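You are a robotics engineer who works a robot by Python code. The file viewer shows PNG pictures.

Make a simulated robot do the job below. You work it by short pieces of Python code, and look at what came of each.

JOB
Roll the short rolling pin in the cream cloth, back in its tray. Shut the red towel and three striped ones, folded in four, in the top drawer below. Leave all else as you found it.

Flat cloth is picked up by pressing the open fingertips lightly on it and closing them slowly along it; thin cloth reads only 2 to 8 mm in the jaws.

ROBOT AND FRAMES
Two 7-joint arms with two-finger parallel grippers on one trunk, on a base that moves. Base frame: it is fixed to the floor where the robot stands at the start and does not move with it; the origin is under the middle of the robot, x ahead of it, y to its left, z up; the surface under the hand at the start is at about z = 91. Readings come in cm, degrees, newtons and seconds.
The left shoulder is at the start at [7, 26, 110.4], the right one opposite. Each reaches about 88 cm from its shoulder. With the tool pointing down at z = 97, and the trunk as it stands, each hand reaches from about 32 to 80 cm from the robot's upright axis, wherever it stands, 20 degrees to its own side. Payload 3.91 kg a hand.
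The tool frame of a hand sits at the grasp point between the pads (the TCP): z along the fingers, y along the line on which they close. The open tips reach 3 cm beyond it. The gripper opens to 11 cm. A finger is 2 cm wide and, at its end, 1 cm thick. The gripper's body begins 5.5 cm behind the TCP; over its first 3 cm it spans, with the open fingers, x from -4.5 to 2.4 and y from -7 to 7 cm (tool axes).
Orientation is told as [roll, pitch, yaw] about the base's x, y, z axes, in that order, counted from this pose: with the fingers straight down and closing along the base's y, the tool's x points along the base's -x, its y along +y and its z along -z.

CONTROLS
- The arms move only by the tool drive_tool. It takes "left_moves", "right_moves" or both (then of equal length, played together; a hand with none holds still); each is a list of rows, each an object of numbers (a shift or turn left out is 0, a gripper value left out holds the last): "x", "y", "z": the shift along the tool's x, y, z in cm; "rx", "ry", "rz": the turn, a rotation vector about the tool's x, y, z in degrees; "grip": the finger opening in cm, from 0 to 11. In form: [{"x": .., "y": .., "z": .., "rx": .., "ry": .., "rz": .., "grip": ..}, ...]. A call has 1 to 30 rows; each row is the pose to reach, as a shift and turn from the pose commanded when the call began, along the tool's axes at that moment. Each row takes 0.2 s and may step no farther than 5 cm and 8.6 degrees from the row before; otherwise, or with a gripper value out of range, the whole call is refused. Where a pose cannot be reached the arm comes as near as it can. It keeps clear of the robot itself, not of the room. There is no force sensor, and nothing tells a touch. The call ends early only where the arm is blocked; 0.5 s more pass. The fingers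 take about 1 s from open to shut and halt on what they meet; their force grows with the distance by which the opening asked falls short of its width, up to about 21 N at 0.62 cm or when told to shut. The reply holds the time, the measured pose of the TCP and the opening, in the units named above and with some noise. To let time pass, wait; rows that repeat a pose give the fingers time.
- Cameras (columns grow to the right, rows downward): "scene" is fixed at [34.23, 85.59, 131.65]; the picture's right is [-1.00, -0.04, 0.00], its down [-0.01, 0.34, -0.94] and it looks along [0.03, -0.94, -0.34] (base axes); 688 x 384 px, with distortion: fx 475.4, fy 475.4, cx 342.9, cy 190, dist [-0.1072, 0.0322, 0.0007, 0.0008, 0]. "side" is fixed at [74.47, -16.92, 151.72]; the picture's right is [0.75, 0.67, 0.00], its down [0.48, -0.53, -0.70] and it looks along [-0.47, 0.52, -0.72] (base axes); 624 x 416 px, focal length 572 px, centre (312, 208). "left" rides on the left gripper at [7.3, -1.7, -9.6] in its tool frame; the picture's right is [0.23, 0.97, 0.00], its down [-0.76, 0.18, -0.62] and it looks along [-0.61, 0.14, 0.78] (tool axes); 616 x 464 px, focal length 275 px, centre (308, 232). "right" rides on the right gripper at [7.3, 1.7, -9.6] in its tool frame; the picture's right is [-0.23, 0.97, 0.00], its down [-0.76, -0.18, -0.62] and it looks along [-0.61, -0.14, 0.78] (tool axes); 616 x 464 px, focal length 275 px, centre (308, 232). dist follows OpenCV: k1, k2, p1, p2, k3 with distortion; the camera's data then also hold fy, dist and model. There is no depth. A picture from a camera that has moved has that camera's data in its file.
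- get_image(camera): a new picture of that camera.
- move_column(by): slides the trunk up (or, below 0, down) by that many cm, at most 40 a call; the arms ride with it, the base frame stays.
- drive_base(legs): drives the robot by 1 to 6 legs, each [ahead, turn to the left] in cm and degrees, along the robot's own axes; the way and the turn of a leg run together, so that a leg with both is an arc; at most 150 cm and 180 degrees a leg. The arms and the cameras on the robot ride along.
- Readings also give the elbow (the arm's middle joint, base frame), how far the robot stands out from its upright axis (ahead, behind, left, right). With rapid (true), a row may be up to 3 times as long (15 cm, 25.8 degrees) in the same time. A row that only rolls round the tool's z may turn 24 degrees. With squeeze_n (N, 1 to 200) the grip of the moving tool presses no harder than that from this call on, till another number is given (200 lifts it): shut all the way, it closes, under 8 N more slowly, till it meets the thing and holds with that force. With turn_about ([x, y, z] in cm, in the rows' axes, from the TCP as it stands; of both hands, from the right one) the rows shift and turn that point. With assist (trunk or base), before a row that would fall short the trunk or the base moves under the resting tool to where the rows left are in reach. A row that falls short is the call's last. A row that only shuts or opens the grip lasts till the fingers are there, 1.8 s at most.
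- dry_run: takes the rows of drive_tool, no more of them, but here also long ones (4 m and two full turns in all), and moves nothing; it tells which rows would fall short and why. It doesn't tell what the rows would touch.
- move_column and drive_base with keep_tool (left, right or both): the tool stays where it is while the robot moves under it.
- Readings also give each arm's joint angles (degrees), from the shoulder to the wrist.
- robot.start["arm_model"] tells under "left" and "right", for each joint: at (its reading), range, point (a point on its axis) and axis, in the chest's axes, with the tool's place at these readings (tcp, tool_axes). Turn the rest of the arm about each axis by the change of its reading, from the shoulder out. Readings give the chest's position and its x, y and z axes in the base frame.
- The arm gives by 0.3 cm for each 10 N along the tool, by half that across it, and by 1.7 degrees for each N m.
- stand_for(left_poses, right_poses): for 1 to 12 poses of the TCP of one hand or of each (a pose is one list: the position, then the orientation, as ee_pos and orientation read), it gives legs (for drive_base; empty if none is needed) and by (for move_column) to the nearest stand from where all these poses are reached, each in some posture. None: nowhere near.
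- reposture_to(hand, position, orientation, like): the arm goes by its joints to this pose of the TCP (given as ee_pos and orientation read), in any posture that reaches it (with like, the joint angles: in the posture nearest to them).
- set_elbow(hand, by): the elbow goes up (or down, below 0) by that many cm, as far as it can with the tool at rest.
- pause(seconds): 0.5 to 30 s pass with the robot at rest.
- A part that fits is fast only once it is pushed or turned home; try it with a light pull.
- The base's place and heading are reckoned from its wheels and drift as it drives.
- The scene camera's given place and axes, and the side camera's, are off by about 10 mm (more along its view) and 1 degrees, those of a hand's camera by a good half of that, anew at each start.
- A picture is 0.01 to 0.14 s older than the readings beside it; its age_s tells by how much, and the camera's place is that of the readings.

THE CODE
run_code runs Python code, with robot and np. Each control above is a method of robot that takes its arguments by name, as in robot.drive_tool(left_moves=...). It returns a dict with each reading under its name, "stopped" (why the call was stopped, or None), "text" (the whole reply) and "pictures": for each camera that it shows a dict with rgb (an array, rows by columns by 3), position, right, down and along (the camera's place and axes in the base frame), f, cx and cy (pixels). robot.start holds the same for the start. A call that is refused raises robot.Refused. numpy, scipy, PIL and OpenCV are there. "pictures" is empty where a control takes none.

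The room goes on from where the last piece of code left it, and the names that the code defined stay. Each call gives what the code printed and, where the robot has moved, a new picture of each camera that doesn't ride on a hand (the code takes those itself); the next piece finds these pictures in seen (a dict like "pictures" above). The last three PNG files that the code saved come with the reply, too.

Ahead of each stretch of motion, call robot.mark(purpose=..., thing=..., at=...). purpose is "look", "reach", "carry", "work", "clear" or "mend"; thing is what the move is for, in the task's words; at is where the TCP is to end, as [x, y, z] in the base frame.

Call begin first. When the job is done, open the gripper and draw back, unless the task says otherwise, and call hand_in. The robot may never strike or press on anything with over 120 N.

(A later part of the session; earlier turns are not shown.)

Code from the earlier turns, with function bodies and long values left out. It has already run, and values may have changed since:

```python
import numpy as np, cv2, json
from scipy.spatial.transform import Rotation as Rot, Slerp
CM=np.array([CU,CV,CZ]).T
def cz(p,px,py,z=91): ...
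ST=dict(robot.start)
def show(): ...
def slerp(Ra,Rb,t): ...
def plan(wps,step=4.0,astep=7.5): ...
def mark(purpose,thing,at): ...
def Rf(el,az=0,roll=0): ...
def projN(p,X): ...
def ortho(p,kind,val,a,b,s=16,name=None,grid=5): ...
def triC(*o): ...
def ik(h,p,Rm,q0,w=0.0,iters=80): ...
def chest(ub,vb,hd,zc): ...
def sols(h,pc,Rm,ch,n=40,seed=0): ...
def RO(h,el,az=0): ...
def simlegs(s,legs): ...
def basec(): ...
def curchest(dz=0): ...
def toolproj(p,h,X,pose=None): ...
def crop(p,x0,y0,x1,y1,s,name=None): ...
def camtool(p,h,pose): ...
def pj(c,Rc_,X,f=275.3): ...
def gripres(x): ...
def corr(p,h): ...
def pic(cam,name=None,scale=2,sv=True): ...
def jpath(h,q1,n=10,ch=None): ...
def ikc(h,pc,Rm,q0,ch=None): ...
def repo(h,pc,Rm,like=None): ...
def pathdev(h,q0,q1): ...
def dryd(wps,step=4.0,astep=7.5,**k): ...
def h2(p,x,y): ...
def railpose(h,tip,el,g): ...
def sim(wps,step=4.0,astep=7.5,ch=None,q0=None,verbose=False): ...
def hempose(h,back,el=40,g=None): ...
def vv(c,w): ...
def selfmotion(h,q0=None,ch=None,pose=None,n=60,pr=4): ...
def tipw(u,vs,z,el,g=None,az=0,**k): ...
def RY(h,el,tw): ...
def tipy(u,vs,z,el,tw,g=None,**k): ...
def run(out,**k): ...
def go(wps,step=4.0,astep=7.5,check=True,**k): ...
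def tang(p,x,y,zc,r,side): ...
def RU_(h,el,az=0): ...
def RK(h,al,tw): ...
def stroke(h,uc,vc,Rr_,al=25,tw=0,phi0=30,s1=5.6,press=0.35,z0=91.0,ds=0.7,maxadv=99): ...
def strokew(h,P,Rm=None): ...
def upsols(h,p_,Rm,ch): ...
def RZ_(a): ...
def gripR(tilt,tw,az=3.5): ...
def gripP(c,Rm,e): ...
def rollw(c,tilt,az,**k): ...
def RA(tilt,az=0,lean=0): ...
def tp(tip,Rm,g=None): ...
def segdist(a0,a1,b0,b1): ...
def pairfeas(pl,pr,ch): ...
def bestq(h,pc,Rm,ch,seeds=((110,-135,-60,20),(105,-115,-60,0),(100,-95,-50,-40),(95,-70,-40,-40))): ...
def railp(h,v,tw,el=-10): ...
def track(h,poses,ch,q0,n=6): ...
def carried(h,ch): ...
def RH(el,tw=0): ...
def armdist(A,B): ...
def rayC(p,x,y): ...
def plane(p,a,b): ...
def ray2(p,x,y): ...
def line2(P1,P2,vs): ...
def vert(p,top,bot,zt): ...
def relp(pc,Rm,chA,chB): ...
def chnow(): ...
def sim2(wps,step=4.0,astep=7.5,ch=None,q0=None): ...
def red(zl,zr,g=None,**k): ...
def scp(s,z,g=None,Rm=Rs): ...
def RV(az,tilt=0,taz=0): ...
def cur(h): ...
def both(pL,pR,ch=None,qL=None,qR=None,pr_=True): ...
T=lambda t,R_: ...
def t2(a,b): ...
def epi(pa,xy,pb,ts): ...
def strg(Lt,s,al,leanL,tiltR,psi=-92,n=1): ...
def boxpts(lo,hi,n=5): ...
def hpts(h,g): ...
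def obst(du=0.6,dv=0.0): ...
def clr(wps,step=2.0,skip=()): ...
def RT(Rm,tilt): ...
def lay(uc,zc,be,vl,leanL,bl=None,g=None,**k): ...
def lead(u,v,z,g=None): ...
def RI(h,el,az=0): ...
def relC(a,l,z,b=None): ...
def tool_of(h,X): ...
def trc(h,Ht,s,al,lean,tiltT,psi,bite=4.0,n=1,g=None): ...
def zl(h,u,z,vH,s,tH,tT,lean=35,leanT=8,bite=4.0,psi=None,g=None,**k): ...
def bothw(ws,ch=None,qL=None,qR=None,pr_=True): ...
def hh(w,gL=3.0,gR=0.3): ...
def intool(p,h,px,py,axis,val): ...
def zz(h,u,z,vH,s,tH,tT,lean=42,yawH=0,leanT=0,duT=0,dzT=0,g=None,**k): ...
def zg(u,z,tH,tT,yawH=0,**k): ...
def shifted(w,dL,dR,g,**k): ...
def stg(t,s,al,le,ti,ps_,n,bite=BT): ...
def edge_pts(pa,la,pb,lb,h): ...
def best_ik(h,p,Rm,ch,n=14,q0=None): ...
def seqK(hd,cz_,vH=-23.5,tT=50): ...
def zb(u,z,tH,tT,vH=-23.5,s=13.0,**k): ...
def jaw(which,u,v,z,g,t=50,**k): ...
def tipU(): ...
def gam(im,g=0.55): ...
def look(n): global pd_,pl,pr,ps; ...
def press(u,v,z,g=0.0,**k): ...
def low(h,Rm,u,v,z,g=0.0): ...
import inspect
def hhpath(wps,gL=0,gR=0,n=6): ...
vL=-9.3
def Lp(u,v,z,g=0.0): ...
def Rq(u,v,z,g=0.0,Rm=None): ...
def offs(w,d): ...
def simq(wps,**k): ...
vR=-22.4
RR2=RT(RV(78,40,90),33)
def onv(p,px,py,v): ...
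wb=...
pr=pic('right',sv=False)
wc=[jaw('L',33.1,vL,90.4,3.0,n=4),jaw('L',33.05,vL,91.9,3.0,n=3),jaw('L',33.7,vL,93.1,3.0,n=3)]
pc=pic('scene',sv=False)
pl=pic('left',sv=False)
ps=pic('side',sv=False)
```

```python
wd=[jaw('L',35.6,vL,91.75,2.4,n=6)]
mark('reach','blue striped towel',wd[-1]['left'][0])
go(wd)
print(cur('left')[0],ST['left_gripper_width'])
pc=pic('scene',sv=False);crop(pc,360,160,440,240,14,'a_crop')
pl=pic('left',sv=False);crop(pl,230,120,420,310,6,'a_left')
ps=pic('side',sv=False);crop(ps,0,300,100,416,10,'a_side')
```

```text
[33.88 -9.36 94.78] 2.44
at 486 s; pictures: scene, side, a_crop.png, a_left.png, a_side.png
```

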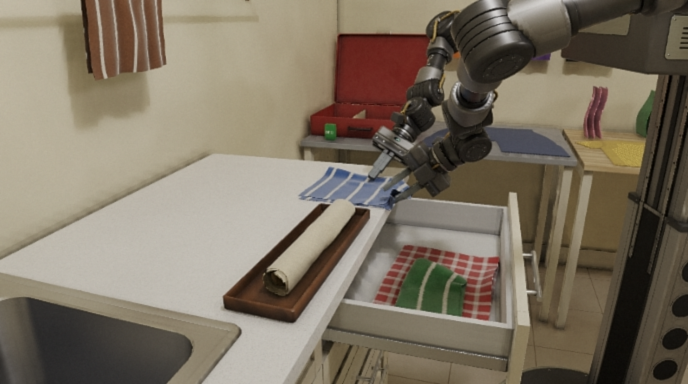

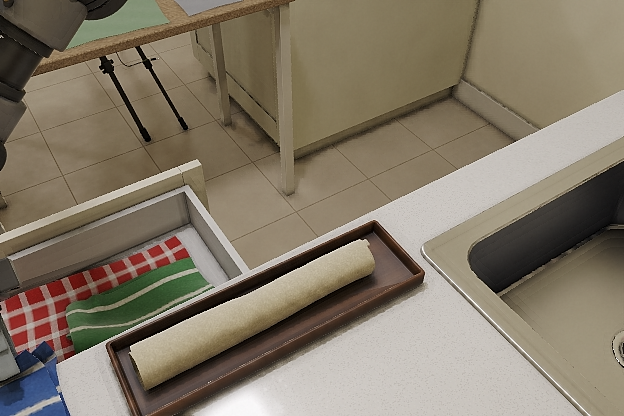

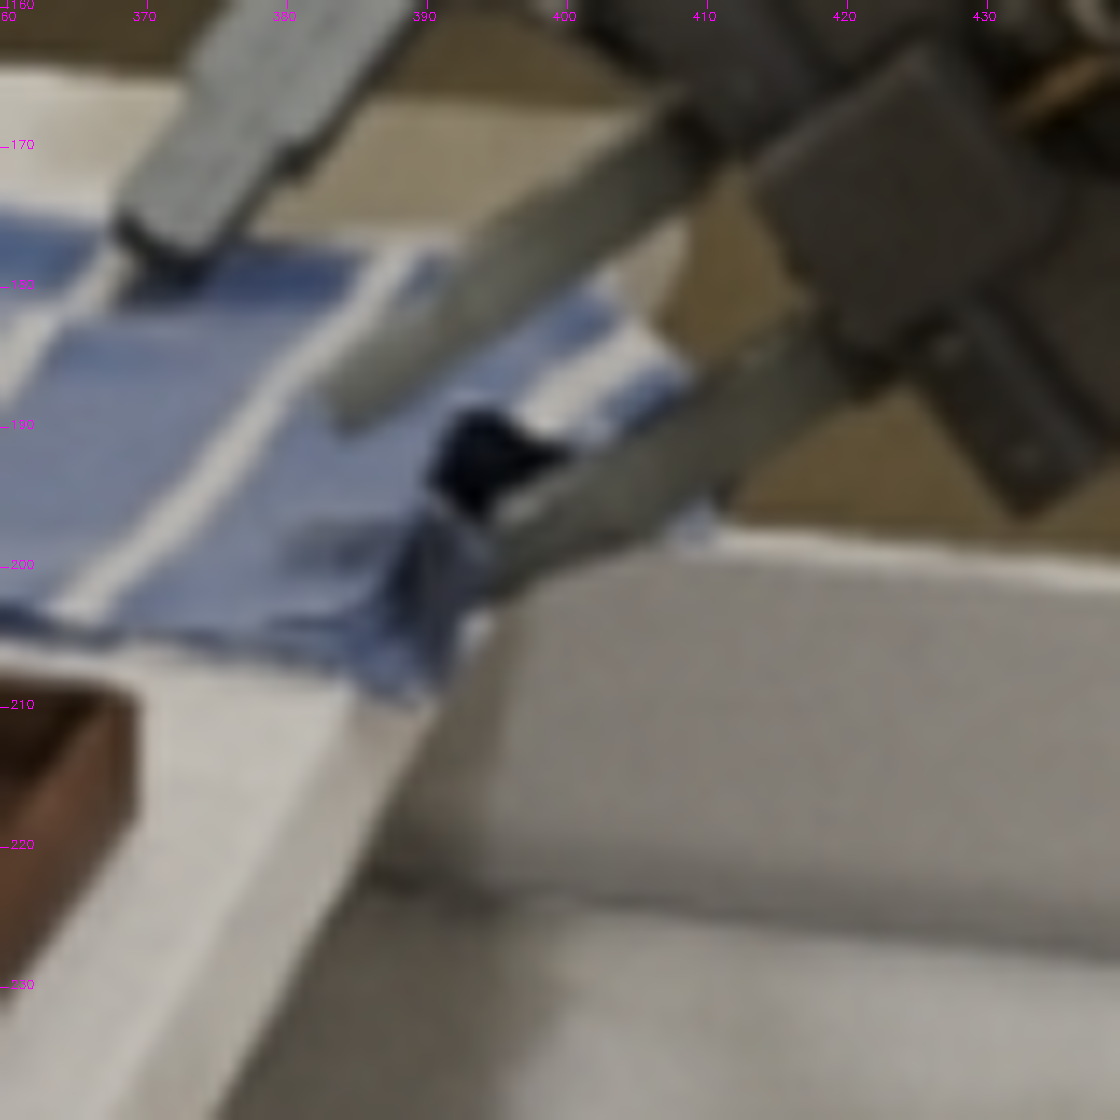

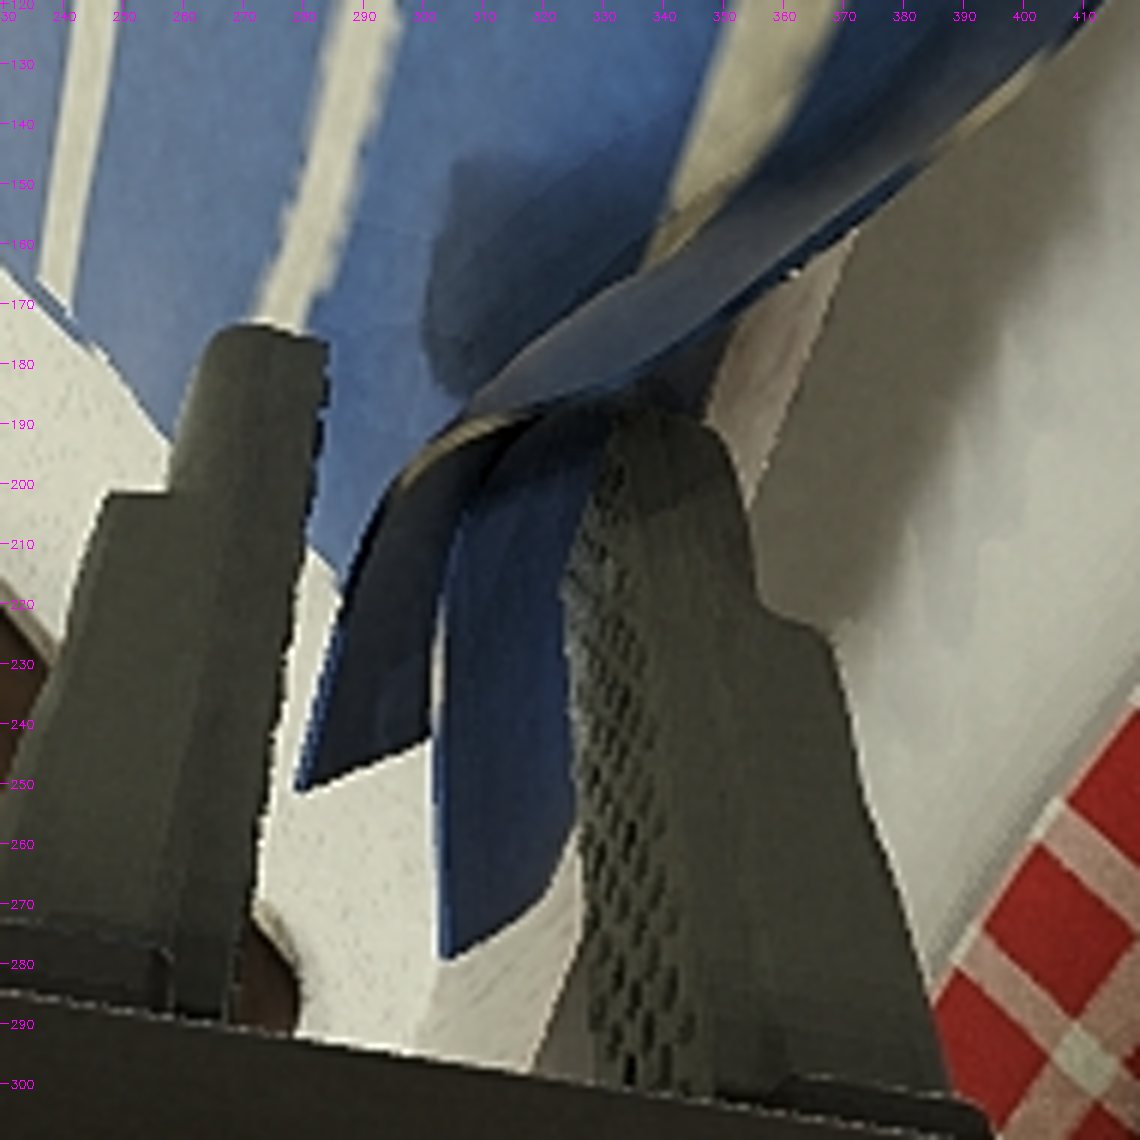

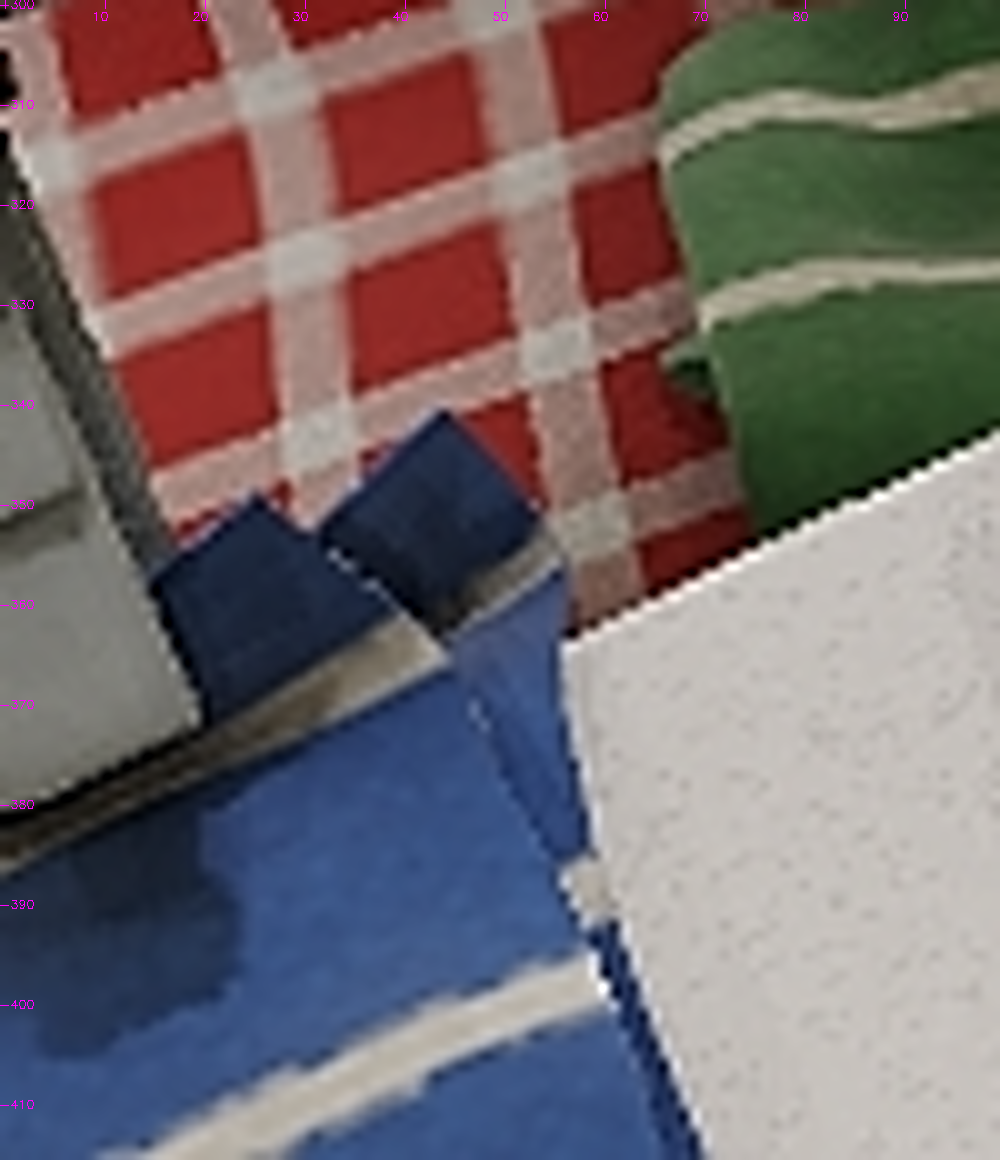

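```python
we=[jaw('L',35.5,vL,91.75,2.6,t=20,n=6)]
wf=[jaw('L',35.5,vL,91.75,0.0,t=20,n=6)]
print(np.array(hhpath(we+wf,2.6,0)));clr(we+wf);print(simq(we+wf))
```

```text
[2.3 2.4]
left clear {'counter': (np.float64(0.7), 0)} of 12
left n 12 err 0.0 margin 23 minz elb 126 w5 115 end [  71    0 -104   77  -60  -32 -125] elb [ 17.  12. 127.]
right n 12 err 0.0 margin 26 minz elb 127 w5 110 end [  67   40 -121   94    9  -22 -133] elb [ 30. -59. 127.]
arm dist [17, 16, 16, 16, 16, 16, 16, 16, 16, 16, 16, 17]
at 486 s; pictures: none, as the robot has not moved
```

```python
mark('reach','blue striped towel',we[-1]['left'][0])
go(we)
print(cur('left')[0],ST['left_gripper_width'])
pc=pic('scene',sv=False);crop(pc,360,160,440,240,14,'a_crop')
pl=pic('left',sv=False);crop(pl,230,120,420,310,6,'a_left')
ps=pic('side',sv=False);crop(ps,0,300,100,416,10,'a_side')
```

```text
[35.45 -9.41 95.25] 2.63
at 488 s; pictures: scene, side, a_crop.png, a_left.png, a_side.png
```

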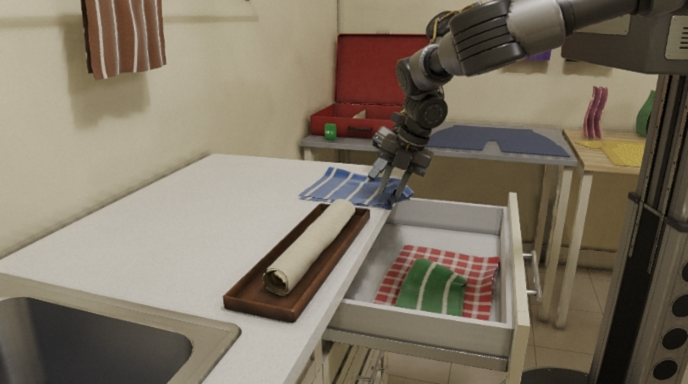

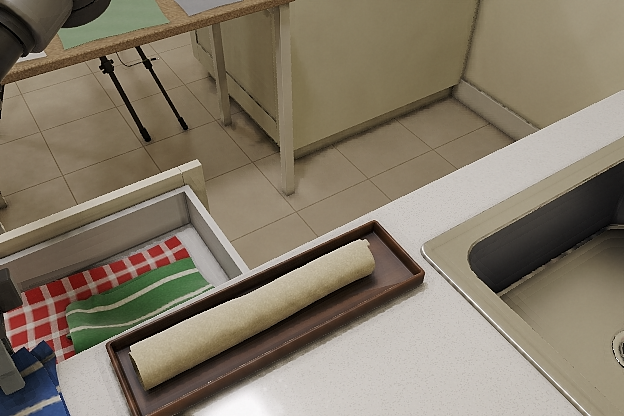

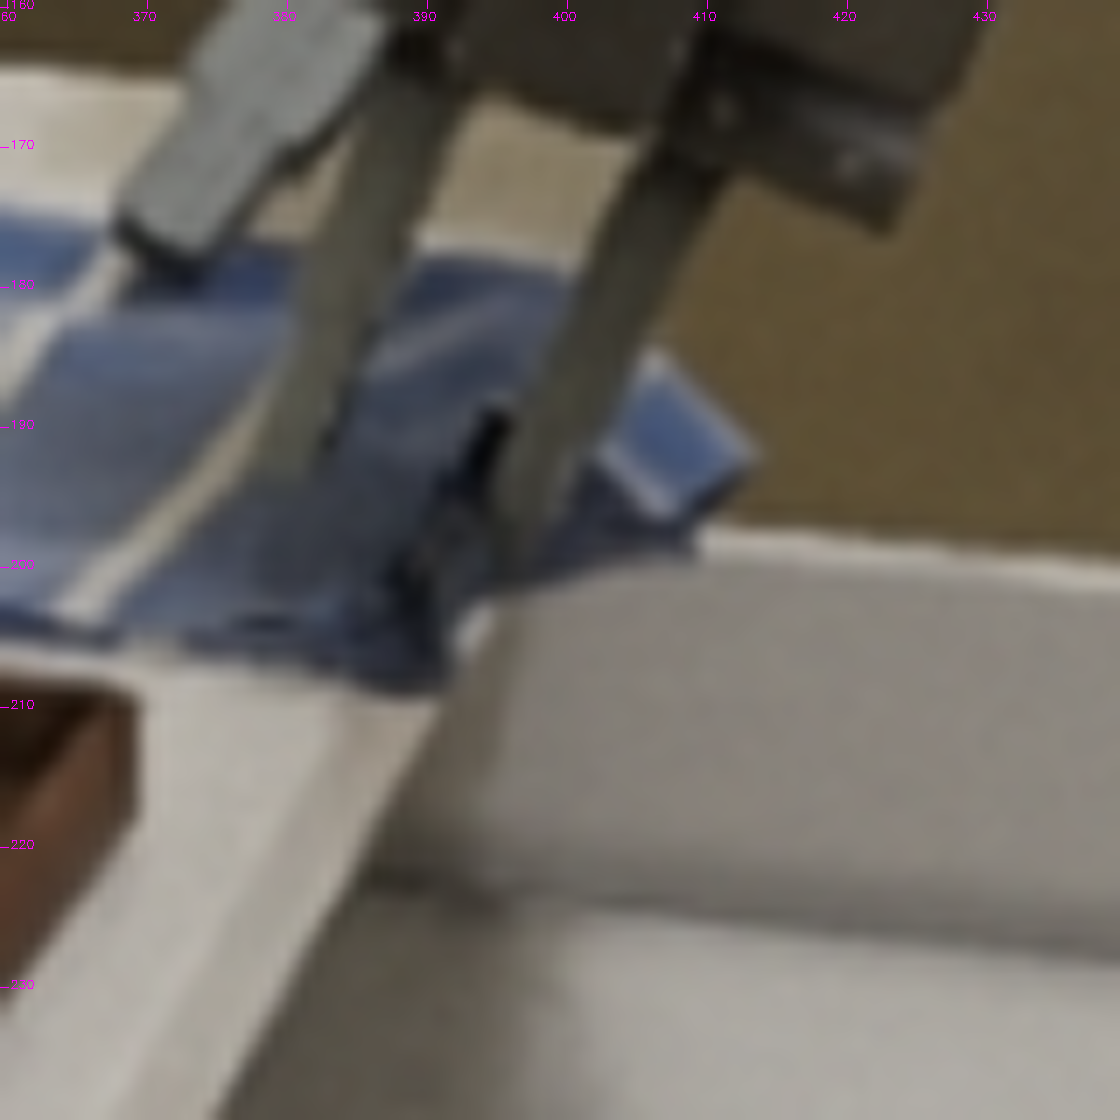

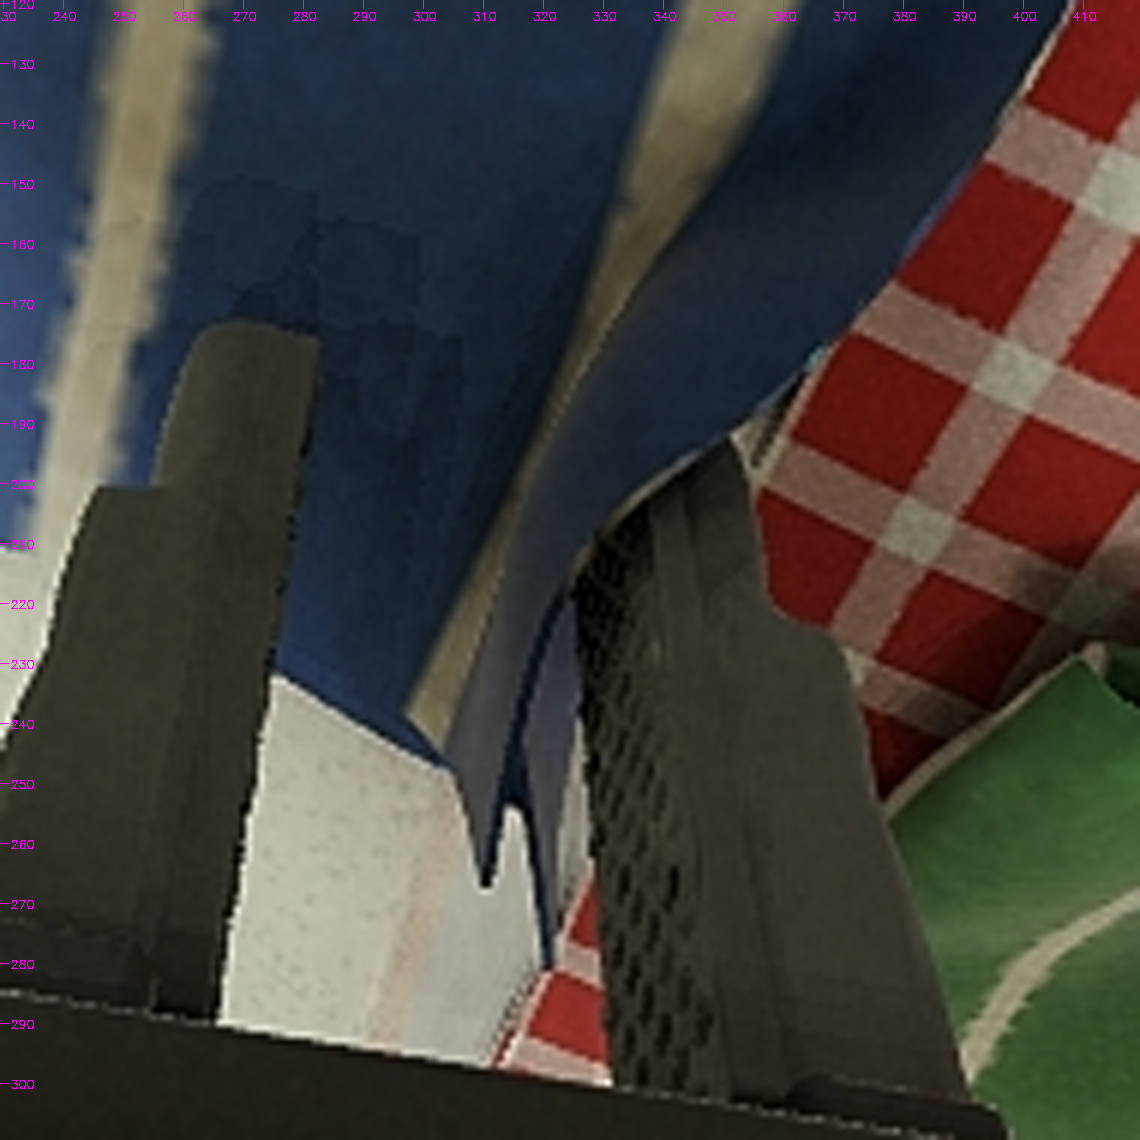

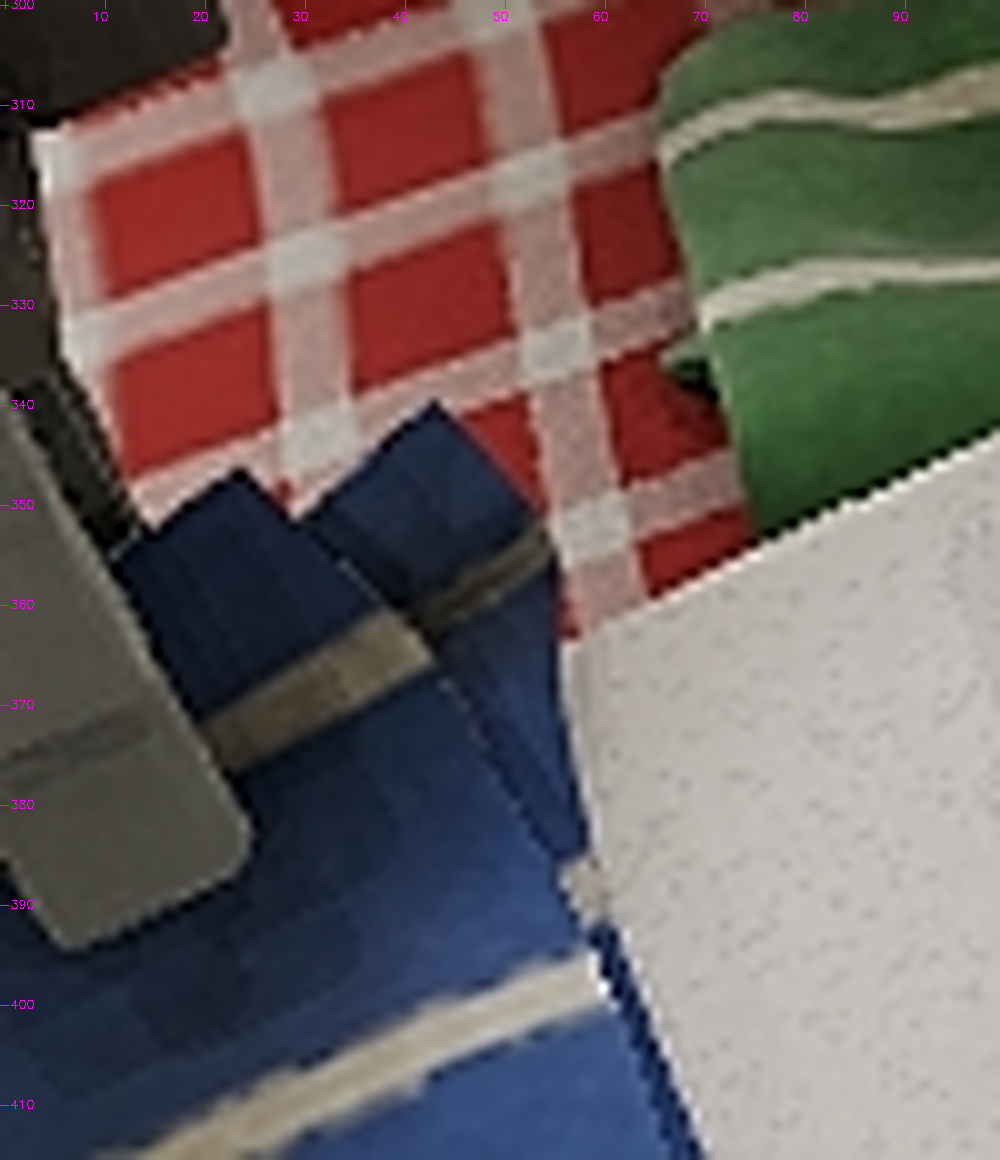

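```python
wf=[jaw('L',35.5,vL,91.7,0.6,t=20,n=5),jaw('L',35.5,vL,91.7,0.0,t=20,n=2)]
mark('reach','blue striped towel',wf[-1]['left'][0])
go(wf)
print(cur('left')[0],ST['left_gripper_width'])
pc=pic('scene',sv=False);crop(pc,360,160,440,240,14,'a_crop')
pl=pic('left',sv=False);crop(pl,230,120,420,310,6,'a_left')
pr=pic('right','a_right',2)
```

```text
[34.29 -9.4  94.7 ] 0.26
at 490 s; pictures: scene, side, a_crop.png, a_left.png, a_right.png
```

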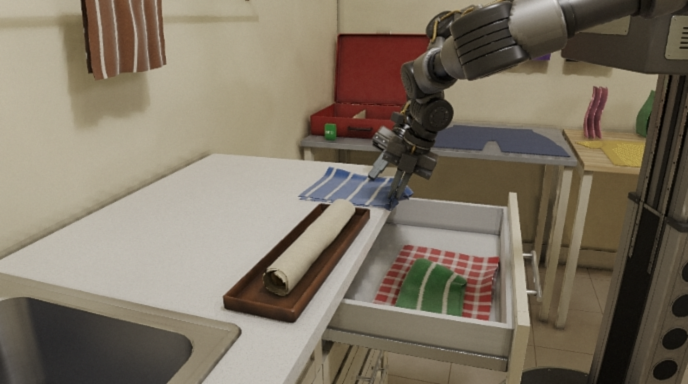

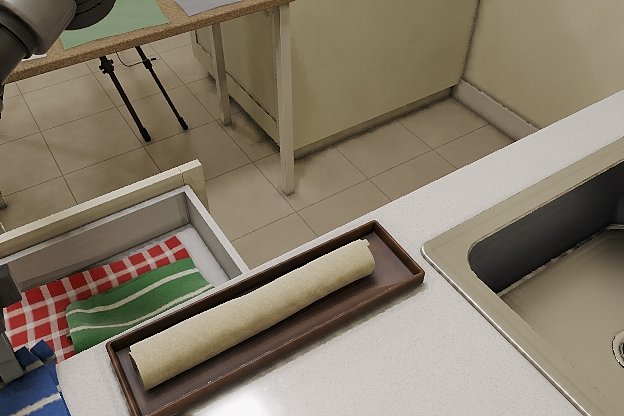

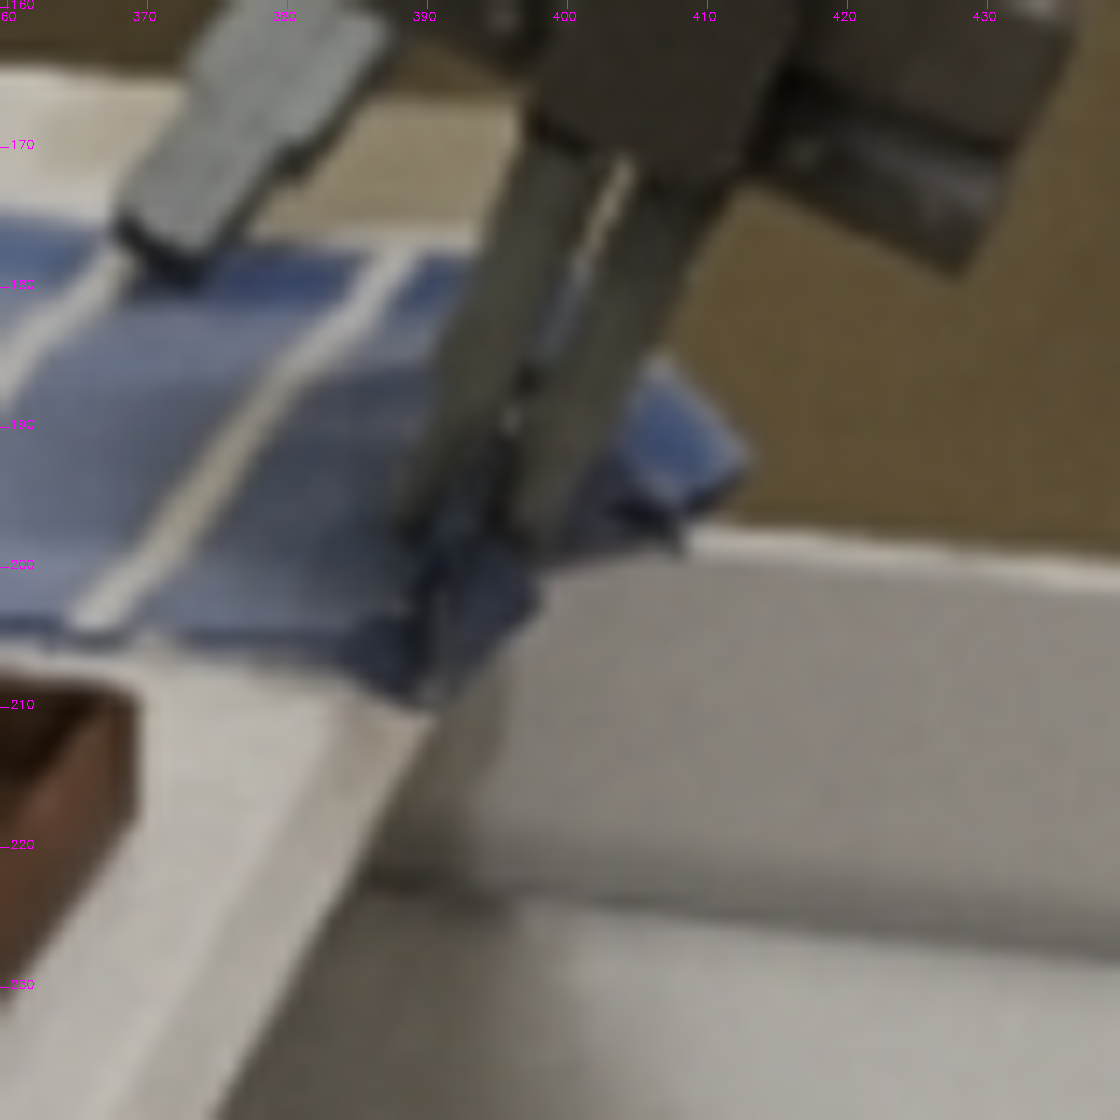

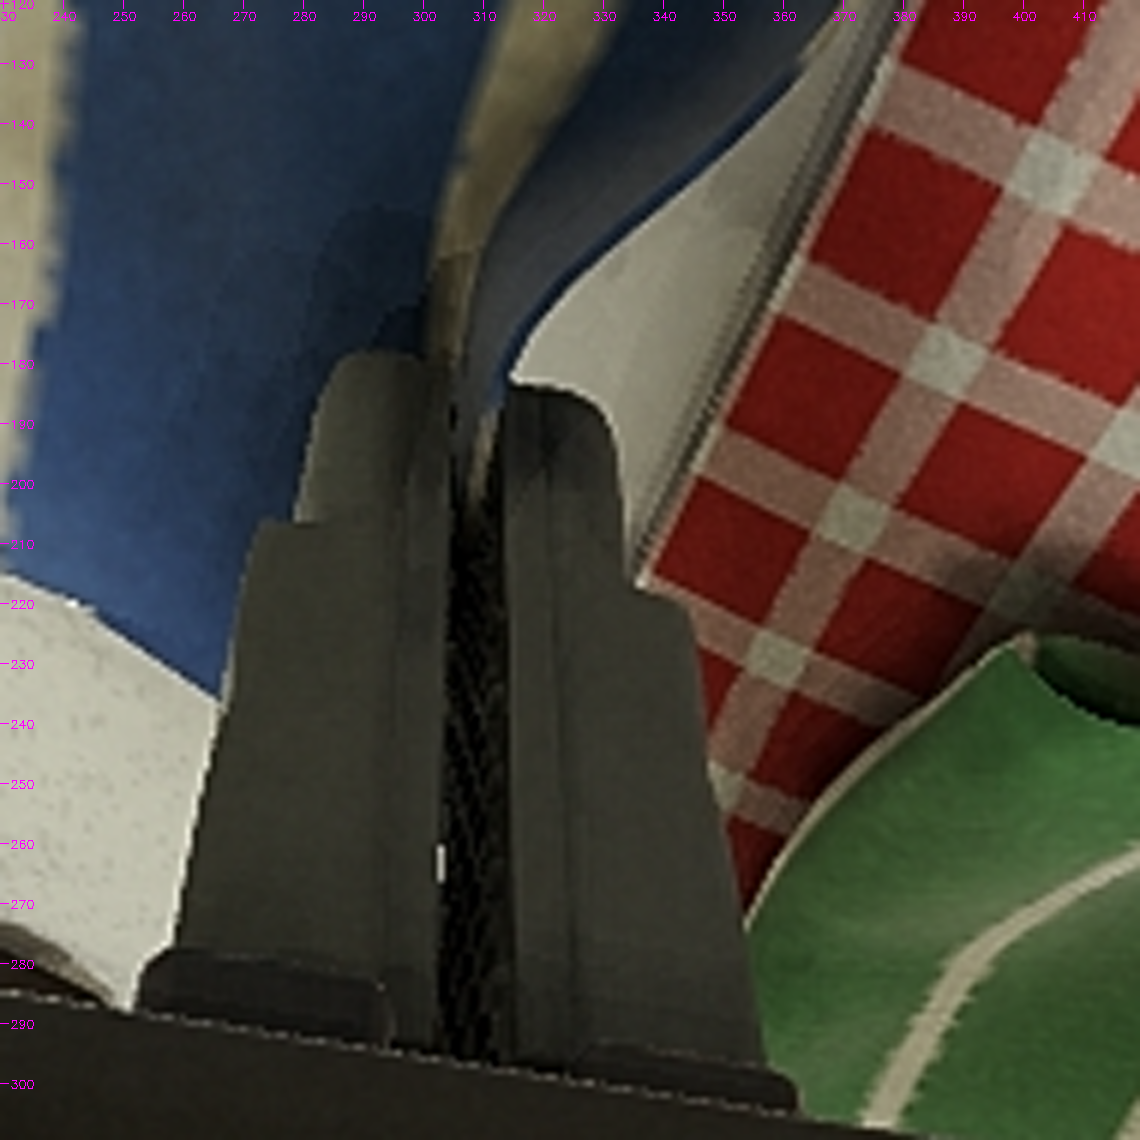

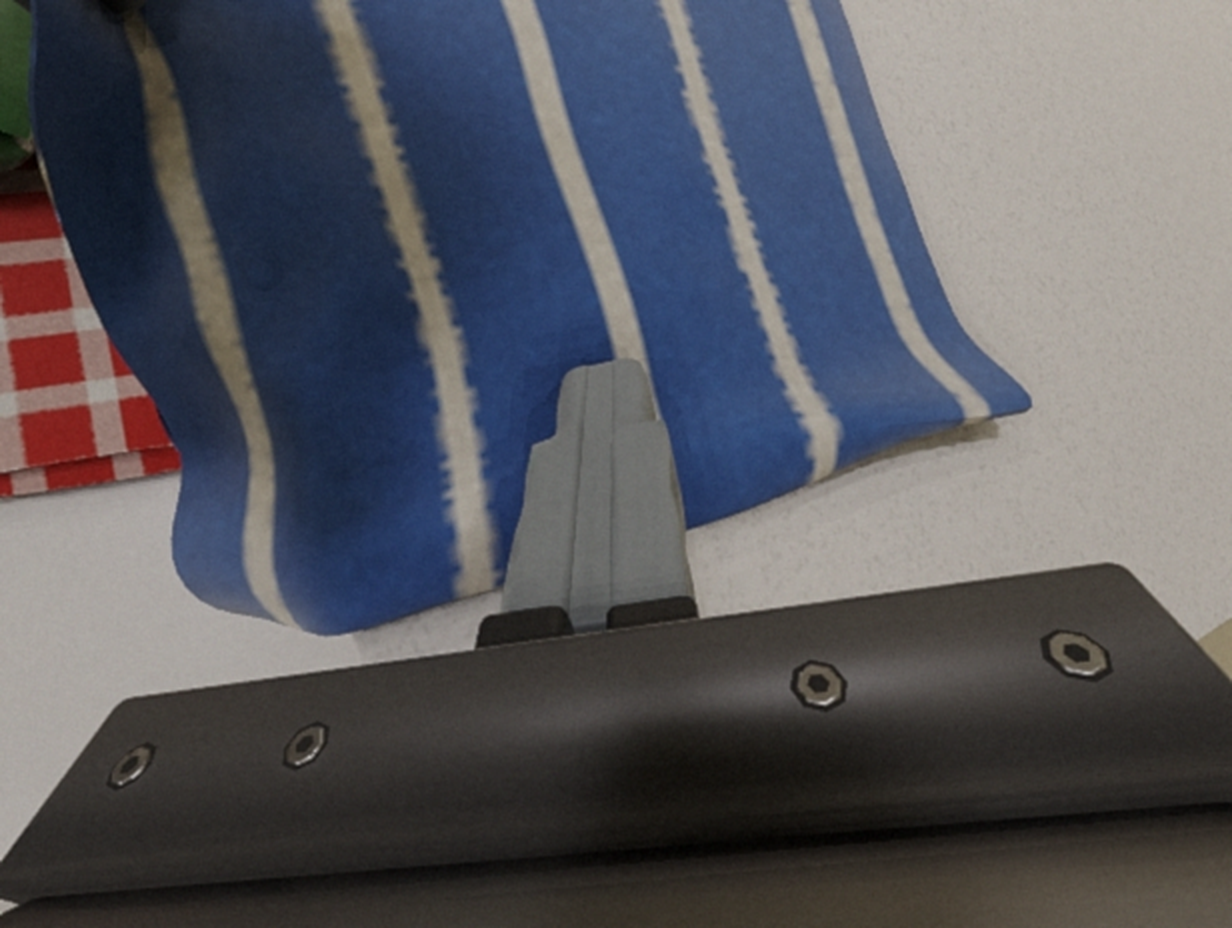

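```python
print(triC((pr,90,288),(pc,413,192)))
for z in (89,90,91): print(z,cz(pr,88,280,z),cz(pr,95,298,z),cz(pr,90,238,z))
print('lip',cz(pr,182,322,91),cz(pr,187,335,91))
Lh={'left':tp([35.3,vL,94.2],RT(RV(-90),25),0.0)}
for psi,lean,t in [(90,40,50),(90,40,60),(90,40,70),(90,40,80),(90,35,70)]:
    Rg=RT(RV(psi,lean,90),t)
    d=(Rg[:,2])@CM
    tip=np.array([35.0,-22.3,91.0])
    w=[Lh,{'right':offs(Rq(43.1,vR,90.8),(-0.5,-0.5,2.5))},{'right':tp([33,-25,97],slerp(RR2,Rg,0.6),4.0)},{'right':tp(tip-5*d,Rg,4.5)},{'right':tp(tip,Rg,4.5)}]
    print(psi,lean,t,d,np.array(hhpath(w,0,4.5)));clr(w);print(simq(w).split('\n')[1])
```

```text
(array([ 29.94, -23.32,  88.8 ]), [2.46, 2.46])
89 [ 32.59 -22.4   89.  ] [ 32.67 -23.34  89.  ] [ 33.14 -20.41  89.  ]
90 [ 32.98 -22.53  90.  ] [ 33.06 -23.41  90.  ] [ 33.5  -20.67  90.  ]
91 [ 33.38 -22.67  91.  ] [ 33.45 -23.49  91.  ] [ 33.86 -20.94  91.  ]
lip [ 36.35 -25.71  91.  ] [ 36.39 -26.33  91.  ]
90 40 50 [ 0.59  0.64 -0.49] [3.1 3.4 3.2 6.4 4.7]
left clear {'counter': (np.float64(2.0), 0)} of 15
right clear {'rwall': (np.float64(3.0), 14), 'counter': (np.float64(0.0), 0)} of 15
right n 9 err 5.9 margin 0 minz elb 123 w5 103 end [  63   29 -147  102   58  -41 -172] elb [ 30. -54. 123.]
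90 40 60 [ 0.66  0.64 -0.38] [3.1 3.4 3.1 6.9 7. ]
left clear {'counter': (np.float64(2.0), 0)} of 16
right clear {'rwall': (np.float64(1.7), 15), 'counter': (np.float64(0.0), 0)} of 16
right n 9 err 11.2 margin 0 minz elb 120 w5 100 end [  58   25 -147   96   75  -41 -172] elb [ 28. -51. 120.]
90 40 70 [ 0.72  0.64 -0.26] [3.1 3.4 3.1 7.7 7.6]
left clear {'counter': (np.float64(2.0), 0)} of 16
right clear {'rwall': (np.float64(0.7), 15), 'counter': (np.float64(0.0), 0)} of 16
right n 11 err 12.8 margin 0 minz elb 116 w5 96 end [  53   22 -147   89   84  -40 -172] elb [ 26. -50. 117.]
90 40 80 [ 0.75  0.64 -0.13] [3.1 3.4 3.  7.7 8.4]
left clear {'counter': (np.float64(2.0), 0)} of 17
right clear {'rwall': (np.float64(0.0), 16), 'counter': (np.float64(0.0), 0)} of 17
right n 12 err 16.1 margin 0 minz elb 112 w5 93 end [  47   18 -147   79   84  -39 -172] elb [ 24. -49. 114.]
90 35 70 [ 0.77  0.57 -0.28] [3.1 3.4 2.9 7.1 7. ]
left clear {'counter': (np.float64(2.0), 0)} of 16
right clear {'rwall': (np.float64(0.9), 15), 'counter': (np.float64(0.0), 0)} of 16
right n 11 err 15.7 margin 0 minz elb 114 w5 96 end [  52   19 -147   90   84  -47 -172] elb [ 26. -48. 116.]
at 490 s; pictures: none, as the robot has not moved
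```

```python
qR=np.array(ST['right_joint angles']);qL=np.array(ST['left_joint angles'])
print(qL,qR)
Rflip=RR2@Rot.from_rotvec([0,0,np.pi]).as_matrix()
def rollw(p0,p1,R0,R1,ang,n,g0=0,g1=4.5,h='right'):
    # path with a roll of ang about tool z on top of slerp(R0 -> R1 rolled back)
    Rz=lambda a:Rot.from_rotvec([0,0,np.radians(a)]).as_matrix()
    Rb=R1@Rz(-ang);o=[]
    for t in np.linspace(0,1,n+1)[1:]:
        o.append({h:(np.array(p0)*(1-t)+np.array(p1)*t,slerp(R0,Rb,t)@Rz(ang*t),g0+(g1-g0)*t)})
    return o
Lh={'left':tp([35.3,vL,94.2],RT(RV(-90),25),0.0)}
for lean,t in [(20,60),(20,70),(20,80)]:
  for ang in (180,-180):
    Rg=RT(RV(-90,lean,90),t)
    d=(Rg[:,2])@CM
    tip=np.array([35.0,-22.0,90.6])
    p0=offs(Rq(43.1,vR,90.8),(-1.5,-1.5,4))
    p1=tp([30,-25,95],Rg,4.5)
    w=[Lh,{'right':p0}]+rollw(p0[0],p1[0],RR2,Rg,ang,6)+[{'right':tp(tip-5*d,Rg,4.5)},{'right':tp(tip,Rg,4.5)}]
    print(lean,t,ang,d,np.array(hhpath(w,0,4.5)));clr(w);print(simq(w).split('\n')[1])
```

```text
[  70.8    0.6 -103.4   77.8  -60.6  -33.1 -124.9] [  66.8   39.4 -120.6   94.2    9.   -21.5 -133.1]
20 60 180 [ 0.81  0.34 -0.47] [3.1 3.4 4.7 3.1 3.  3.3 3.9 4.5 4.8 2.9]
Traceback (most recent call last):
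  File "code234", line 21, in <module>
    print(lean,t,ang,d,np.array(hhpath(w,0,4.5)));clr(w);print(simq(w).split('\n')[1])
                                                  ~~~^^^
  File "code139", line 16, in clr
    out=plan(wps,step,7.5)
  File "code5", line 26, in plan
    n=max(n,int(np.ceil(np.linalg.norm(p-cur[h][0])/w.get('step',step)-1e-6)),int(np.ceil(ang(cur[h][1],Rm)/w.get('astep',astep)-1e-6)))
                                                                                          ~~~^^^^^^^^^^^^^^
TypeError: 'int' object is not callable
at 490 s; pictures: none, as the robot has not moved
```

```python
def ang(Ra,Rb): return np.degrees(np.linalg.norm(Rot.from_matrix(Ra.T@Rb).as_rotvec()))
def rollw(p0,p1,R0,R1,rl,n,g0=0,g1=4.5,h='right',**k):
    Rz=lambda a:Rot.from_rotvec([0,0,np.radians(a)]).as_matrix()
    Rb=R1@Rz(-rl);o=[]
    for t in np.linspace(0,1,n+1)[1:]:
        o.append({h:(np.array(p0)*(1-t)+np.array(p1)*t,slerp(R0,Rb,t)@Rz(rl*t),g0+(g1-g0)*t),**k})
    return o
def chk(lean,t,rl):
    Rg=RT(RV(-90,lean,90),t)
    d=(Rg[:,2])@CM
    tip=np.array([35.0,-22.0,90.6])
    p0=offs(Rq(43.1,vR,90.8),(-1.5,-1.5,4))
    p1=tp([30,-25,95],Rg,4.5)
    w=[Lh,{'right':p0}]+rollw(p0[0],p1[0],RR2,Rg,rl,6)+[{'right':tp(tip-5*d,Rg,4.5)},{'right':tp(tip,Rg,4.5)}]
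    print(lean,t,rl,d,np.array(hhpath(w,0,4.5)));clr(w);print(simq(w).split('\n')[1])
for a_ in [(20,60),(20,70),(20,80)]:
  for b_ in (180,-180): chk(*a_,b_)
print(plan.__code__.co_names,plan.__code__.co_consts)
```

```text
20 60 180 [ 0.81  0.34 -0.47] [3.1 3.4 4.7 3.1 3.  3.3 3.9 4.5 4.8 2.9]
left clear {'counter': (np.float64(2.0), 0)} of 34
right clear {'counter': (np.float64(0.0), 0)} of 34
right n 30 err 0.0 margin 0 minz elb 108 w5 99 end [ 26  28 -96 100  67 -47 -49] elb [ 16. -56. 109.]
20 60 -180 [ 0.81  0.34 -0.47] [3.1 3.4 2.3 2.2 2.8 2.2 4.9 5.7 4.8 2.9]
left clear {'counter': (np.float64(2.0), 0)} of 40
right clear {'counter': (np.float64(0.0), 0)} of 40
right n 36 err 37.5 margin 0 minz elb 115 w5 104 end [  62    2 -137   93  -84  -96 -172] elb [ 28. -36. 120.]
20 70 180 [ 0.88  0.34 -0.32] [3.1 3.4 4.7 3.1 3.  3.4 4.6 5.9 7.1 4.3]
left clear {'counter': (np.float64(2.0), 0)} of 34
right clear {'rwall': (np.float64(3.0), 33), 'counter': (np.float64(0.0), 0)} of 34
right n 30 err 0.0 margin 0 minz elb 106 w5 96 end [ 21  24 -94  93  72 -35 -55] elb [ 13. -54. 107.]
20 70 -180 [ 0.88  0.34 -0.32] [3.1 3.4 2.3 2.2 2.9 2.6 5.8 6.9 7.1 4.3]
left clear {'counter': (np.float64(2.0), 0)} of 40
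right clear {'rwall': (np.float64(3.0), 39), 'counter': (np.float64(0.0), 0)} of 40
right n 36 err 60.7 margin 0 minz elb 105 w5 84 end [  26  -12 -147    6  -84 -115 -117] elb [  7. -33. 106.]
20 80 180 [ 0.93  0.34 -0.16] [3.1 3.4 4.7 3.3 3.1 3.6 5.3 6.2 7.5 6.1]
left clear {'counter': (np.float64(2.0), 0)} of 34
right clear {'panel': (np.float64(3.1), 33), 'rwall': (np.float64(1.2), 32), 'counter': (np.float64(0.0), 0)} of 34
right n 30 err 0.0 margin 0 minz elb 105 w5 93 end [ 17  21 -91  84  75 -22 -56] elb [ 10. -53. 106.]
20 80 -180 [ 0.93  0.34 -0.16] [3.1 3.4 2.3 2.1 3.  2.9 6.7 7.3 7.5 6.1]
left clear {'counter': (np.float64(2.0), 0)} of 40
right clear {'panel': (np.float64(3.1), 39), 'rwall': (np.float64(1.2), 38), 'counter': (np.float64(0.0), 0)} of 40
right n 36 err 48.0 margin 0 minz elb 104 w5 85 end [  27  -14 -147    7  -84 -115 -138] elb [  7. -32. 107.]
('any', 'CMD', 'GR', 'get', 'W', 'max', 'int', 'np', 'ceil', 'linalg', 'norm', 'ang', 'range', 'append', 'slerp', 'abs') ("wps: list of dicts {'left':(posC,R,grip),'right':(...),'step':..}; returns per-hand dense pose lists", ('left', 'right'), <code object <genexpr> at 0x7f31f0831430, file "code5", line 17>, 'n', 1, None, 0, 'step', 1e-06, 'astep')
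at 490 s; pictures: none, as the robot has not moved
```

```python
Rg=RT(RV(-90,20,90),72);dg=(Rg[:,2])@CM
Lh={'left':tp([35.3,vL,94.0],RT(RV(-90),25),0.0),'n':4}
p0=offs(Rq(43.1,vR,90.8),(-0.8,-1.2,3.5))
pre=tp(np.array([35.0,-22.0,90.6])-5.5*dg,Rg,5.8)
p1=tp([29.5,-25,94.5],Rg,5.8)
w=[Lh,{'right':p0,'n':2}]+rollw(p0[0],p1[0],RR2,Rg,180,5,0,5.8)+[{'right':pre}]
print(np.array(hhpath(w,0,5.8)));clr(w);print(simq(w))
print(dryd(w,astep=8.4))
```

```text
[3.1 3.5 4.6 2.8 2.9 4.3 5.5 7. ]
left clear {'counter': (np.float64(1.4), 0)} of 33
right clear {'rwall': (np.float64(3.0), 32), 'counter': (np.float64(0.0), 0)} of 33
left n 32 err 0.0 margin 23 minz elb 128 w5 120 end [  72    2 -103   84  -61  -39 -121] elb [ 17.  13. 128.]
right n 32 err 0.0 margin 0 minz elb 106 w5 97 end [ 15  25 -95 101  81 -29 -66] elb [ 10. -56. 106.]
arm dist [17, 17, 17, 17, 17, 17, 17, 17, 17, 17, 17, 16, 16, 16, 16, 16, 16, 16, 16, 16, 16, 16, 17, 17, 17, 17, 17, 17, 18, 18, 18, 17]

(27, 'every row is in reach')
at 490 s; pictures: scene, side
```

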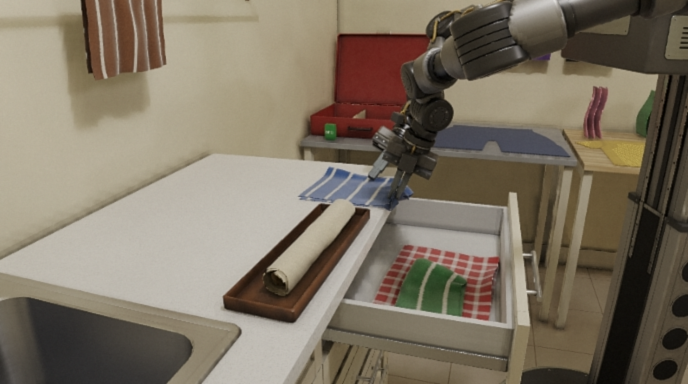

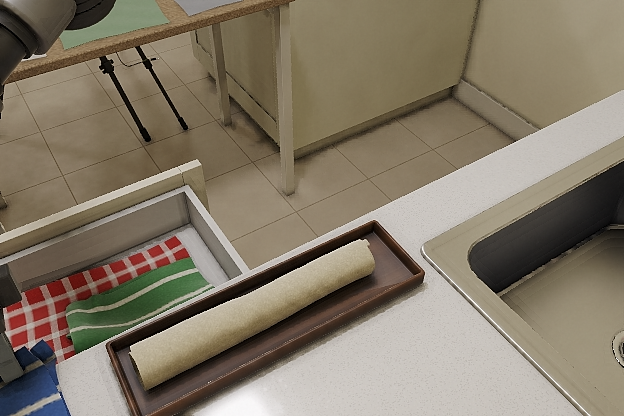

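```python
rw=rollw(p0[0],p1[0],RR2,Rg,180,5,0,5.8)
for i,w_ in enumerate(rw):
    p_,R_,g_=w_['right'];t_=(i+1)/5
    w_['right']=(p_+np.array([0,0,2.0*np.sin(np.pi*t_)]),R_,5.8*t_**1.5)
    X=w_['right'][0]+(hpts('right',w_['right'][2])@R_.T)@CM
    m=(X[:,0]>32)&(X[:,1]>-36)
    print(np.round(w_['right'][0],1),X[m,2].min() if m.any() else None,X[:,2].min())
w=[Lh,{'right':p0,'n':2}]+rw+[{'right':pre}]
print(np.array(hhpath(w,0,5.8)));print(simq(w))
```

```text
[ 38.8 -25.2  98.1] 95.28284047644514 95.28284047644514
[ 35.8 -25.4  98.4] 95.54617049299961 95.54617049299961
[ 32.8 -25.6  98. ] 94.51420609080643 93.75660097187586
[ 29.8 -25.8  96.9] 93.37416738722165 91.61782073882405
[ 26.8 -26.   95.4] None 90.0571867069875
[3.1 3.5 4.  2.7 2.8 3.9 4.8 7. ]
left n 32 err 0.0 margin 23 minz elb 128 w5 120 end [  72    2 -103   84  -61  -39 -121] elb [ 17.  13. 128.]
right n 32 err 0.0 margin 0 minz elb 106 w5 97 end [ 15  25 -95 101  81 -29 -66] elb [ 10. -56. 106.]
arm dist [17, 17, 17, 17, 17, 17, 17, 17, 17, 17, 17, 16, 16, 16, 16, 16, 16, 16, 16, 16, 16, 16, 16, 17, 17, 17, 17, 17, 18, 18, 18, 17]
at 490 s; pictures: none, as the robot has not moved
```

```python
mark('reach','blue striped towel',pre[0])
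go(w,astep=8.4)
print(cur('left')[0],ST['left_gripper_width'],cur('right')[0],ST['right_gripper_width'],ST['right_joint angles'],ST['stopped'])
pc=pic('scene',sv=False);crop(pc,350,150,450,240,11,'a_crop')
pl=pic('left','a_left',2)
pr=pic('right','a_right',2)
```

```text
[33.89 -9.42 96.89] 0.26 [ 27.06 -25.01  93.26] 5.81 [1.9, 23.9, -73.4, 103.9, 66.0, -21.6, -72.0] None
at 497 s; pictures: scene, side, a_crop.png, a_left.png, a_right.png
```

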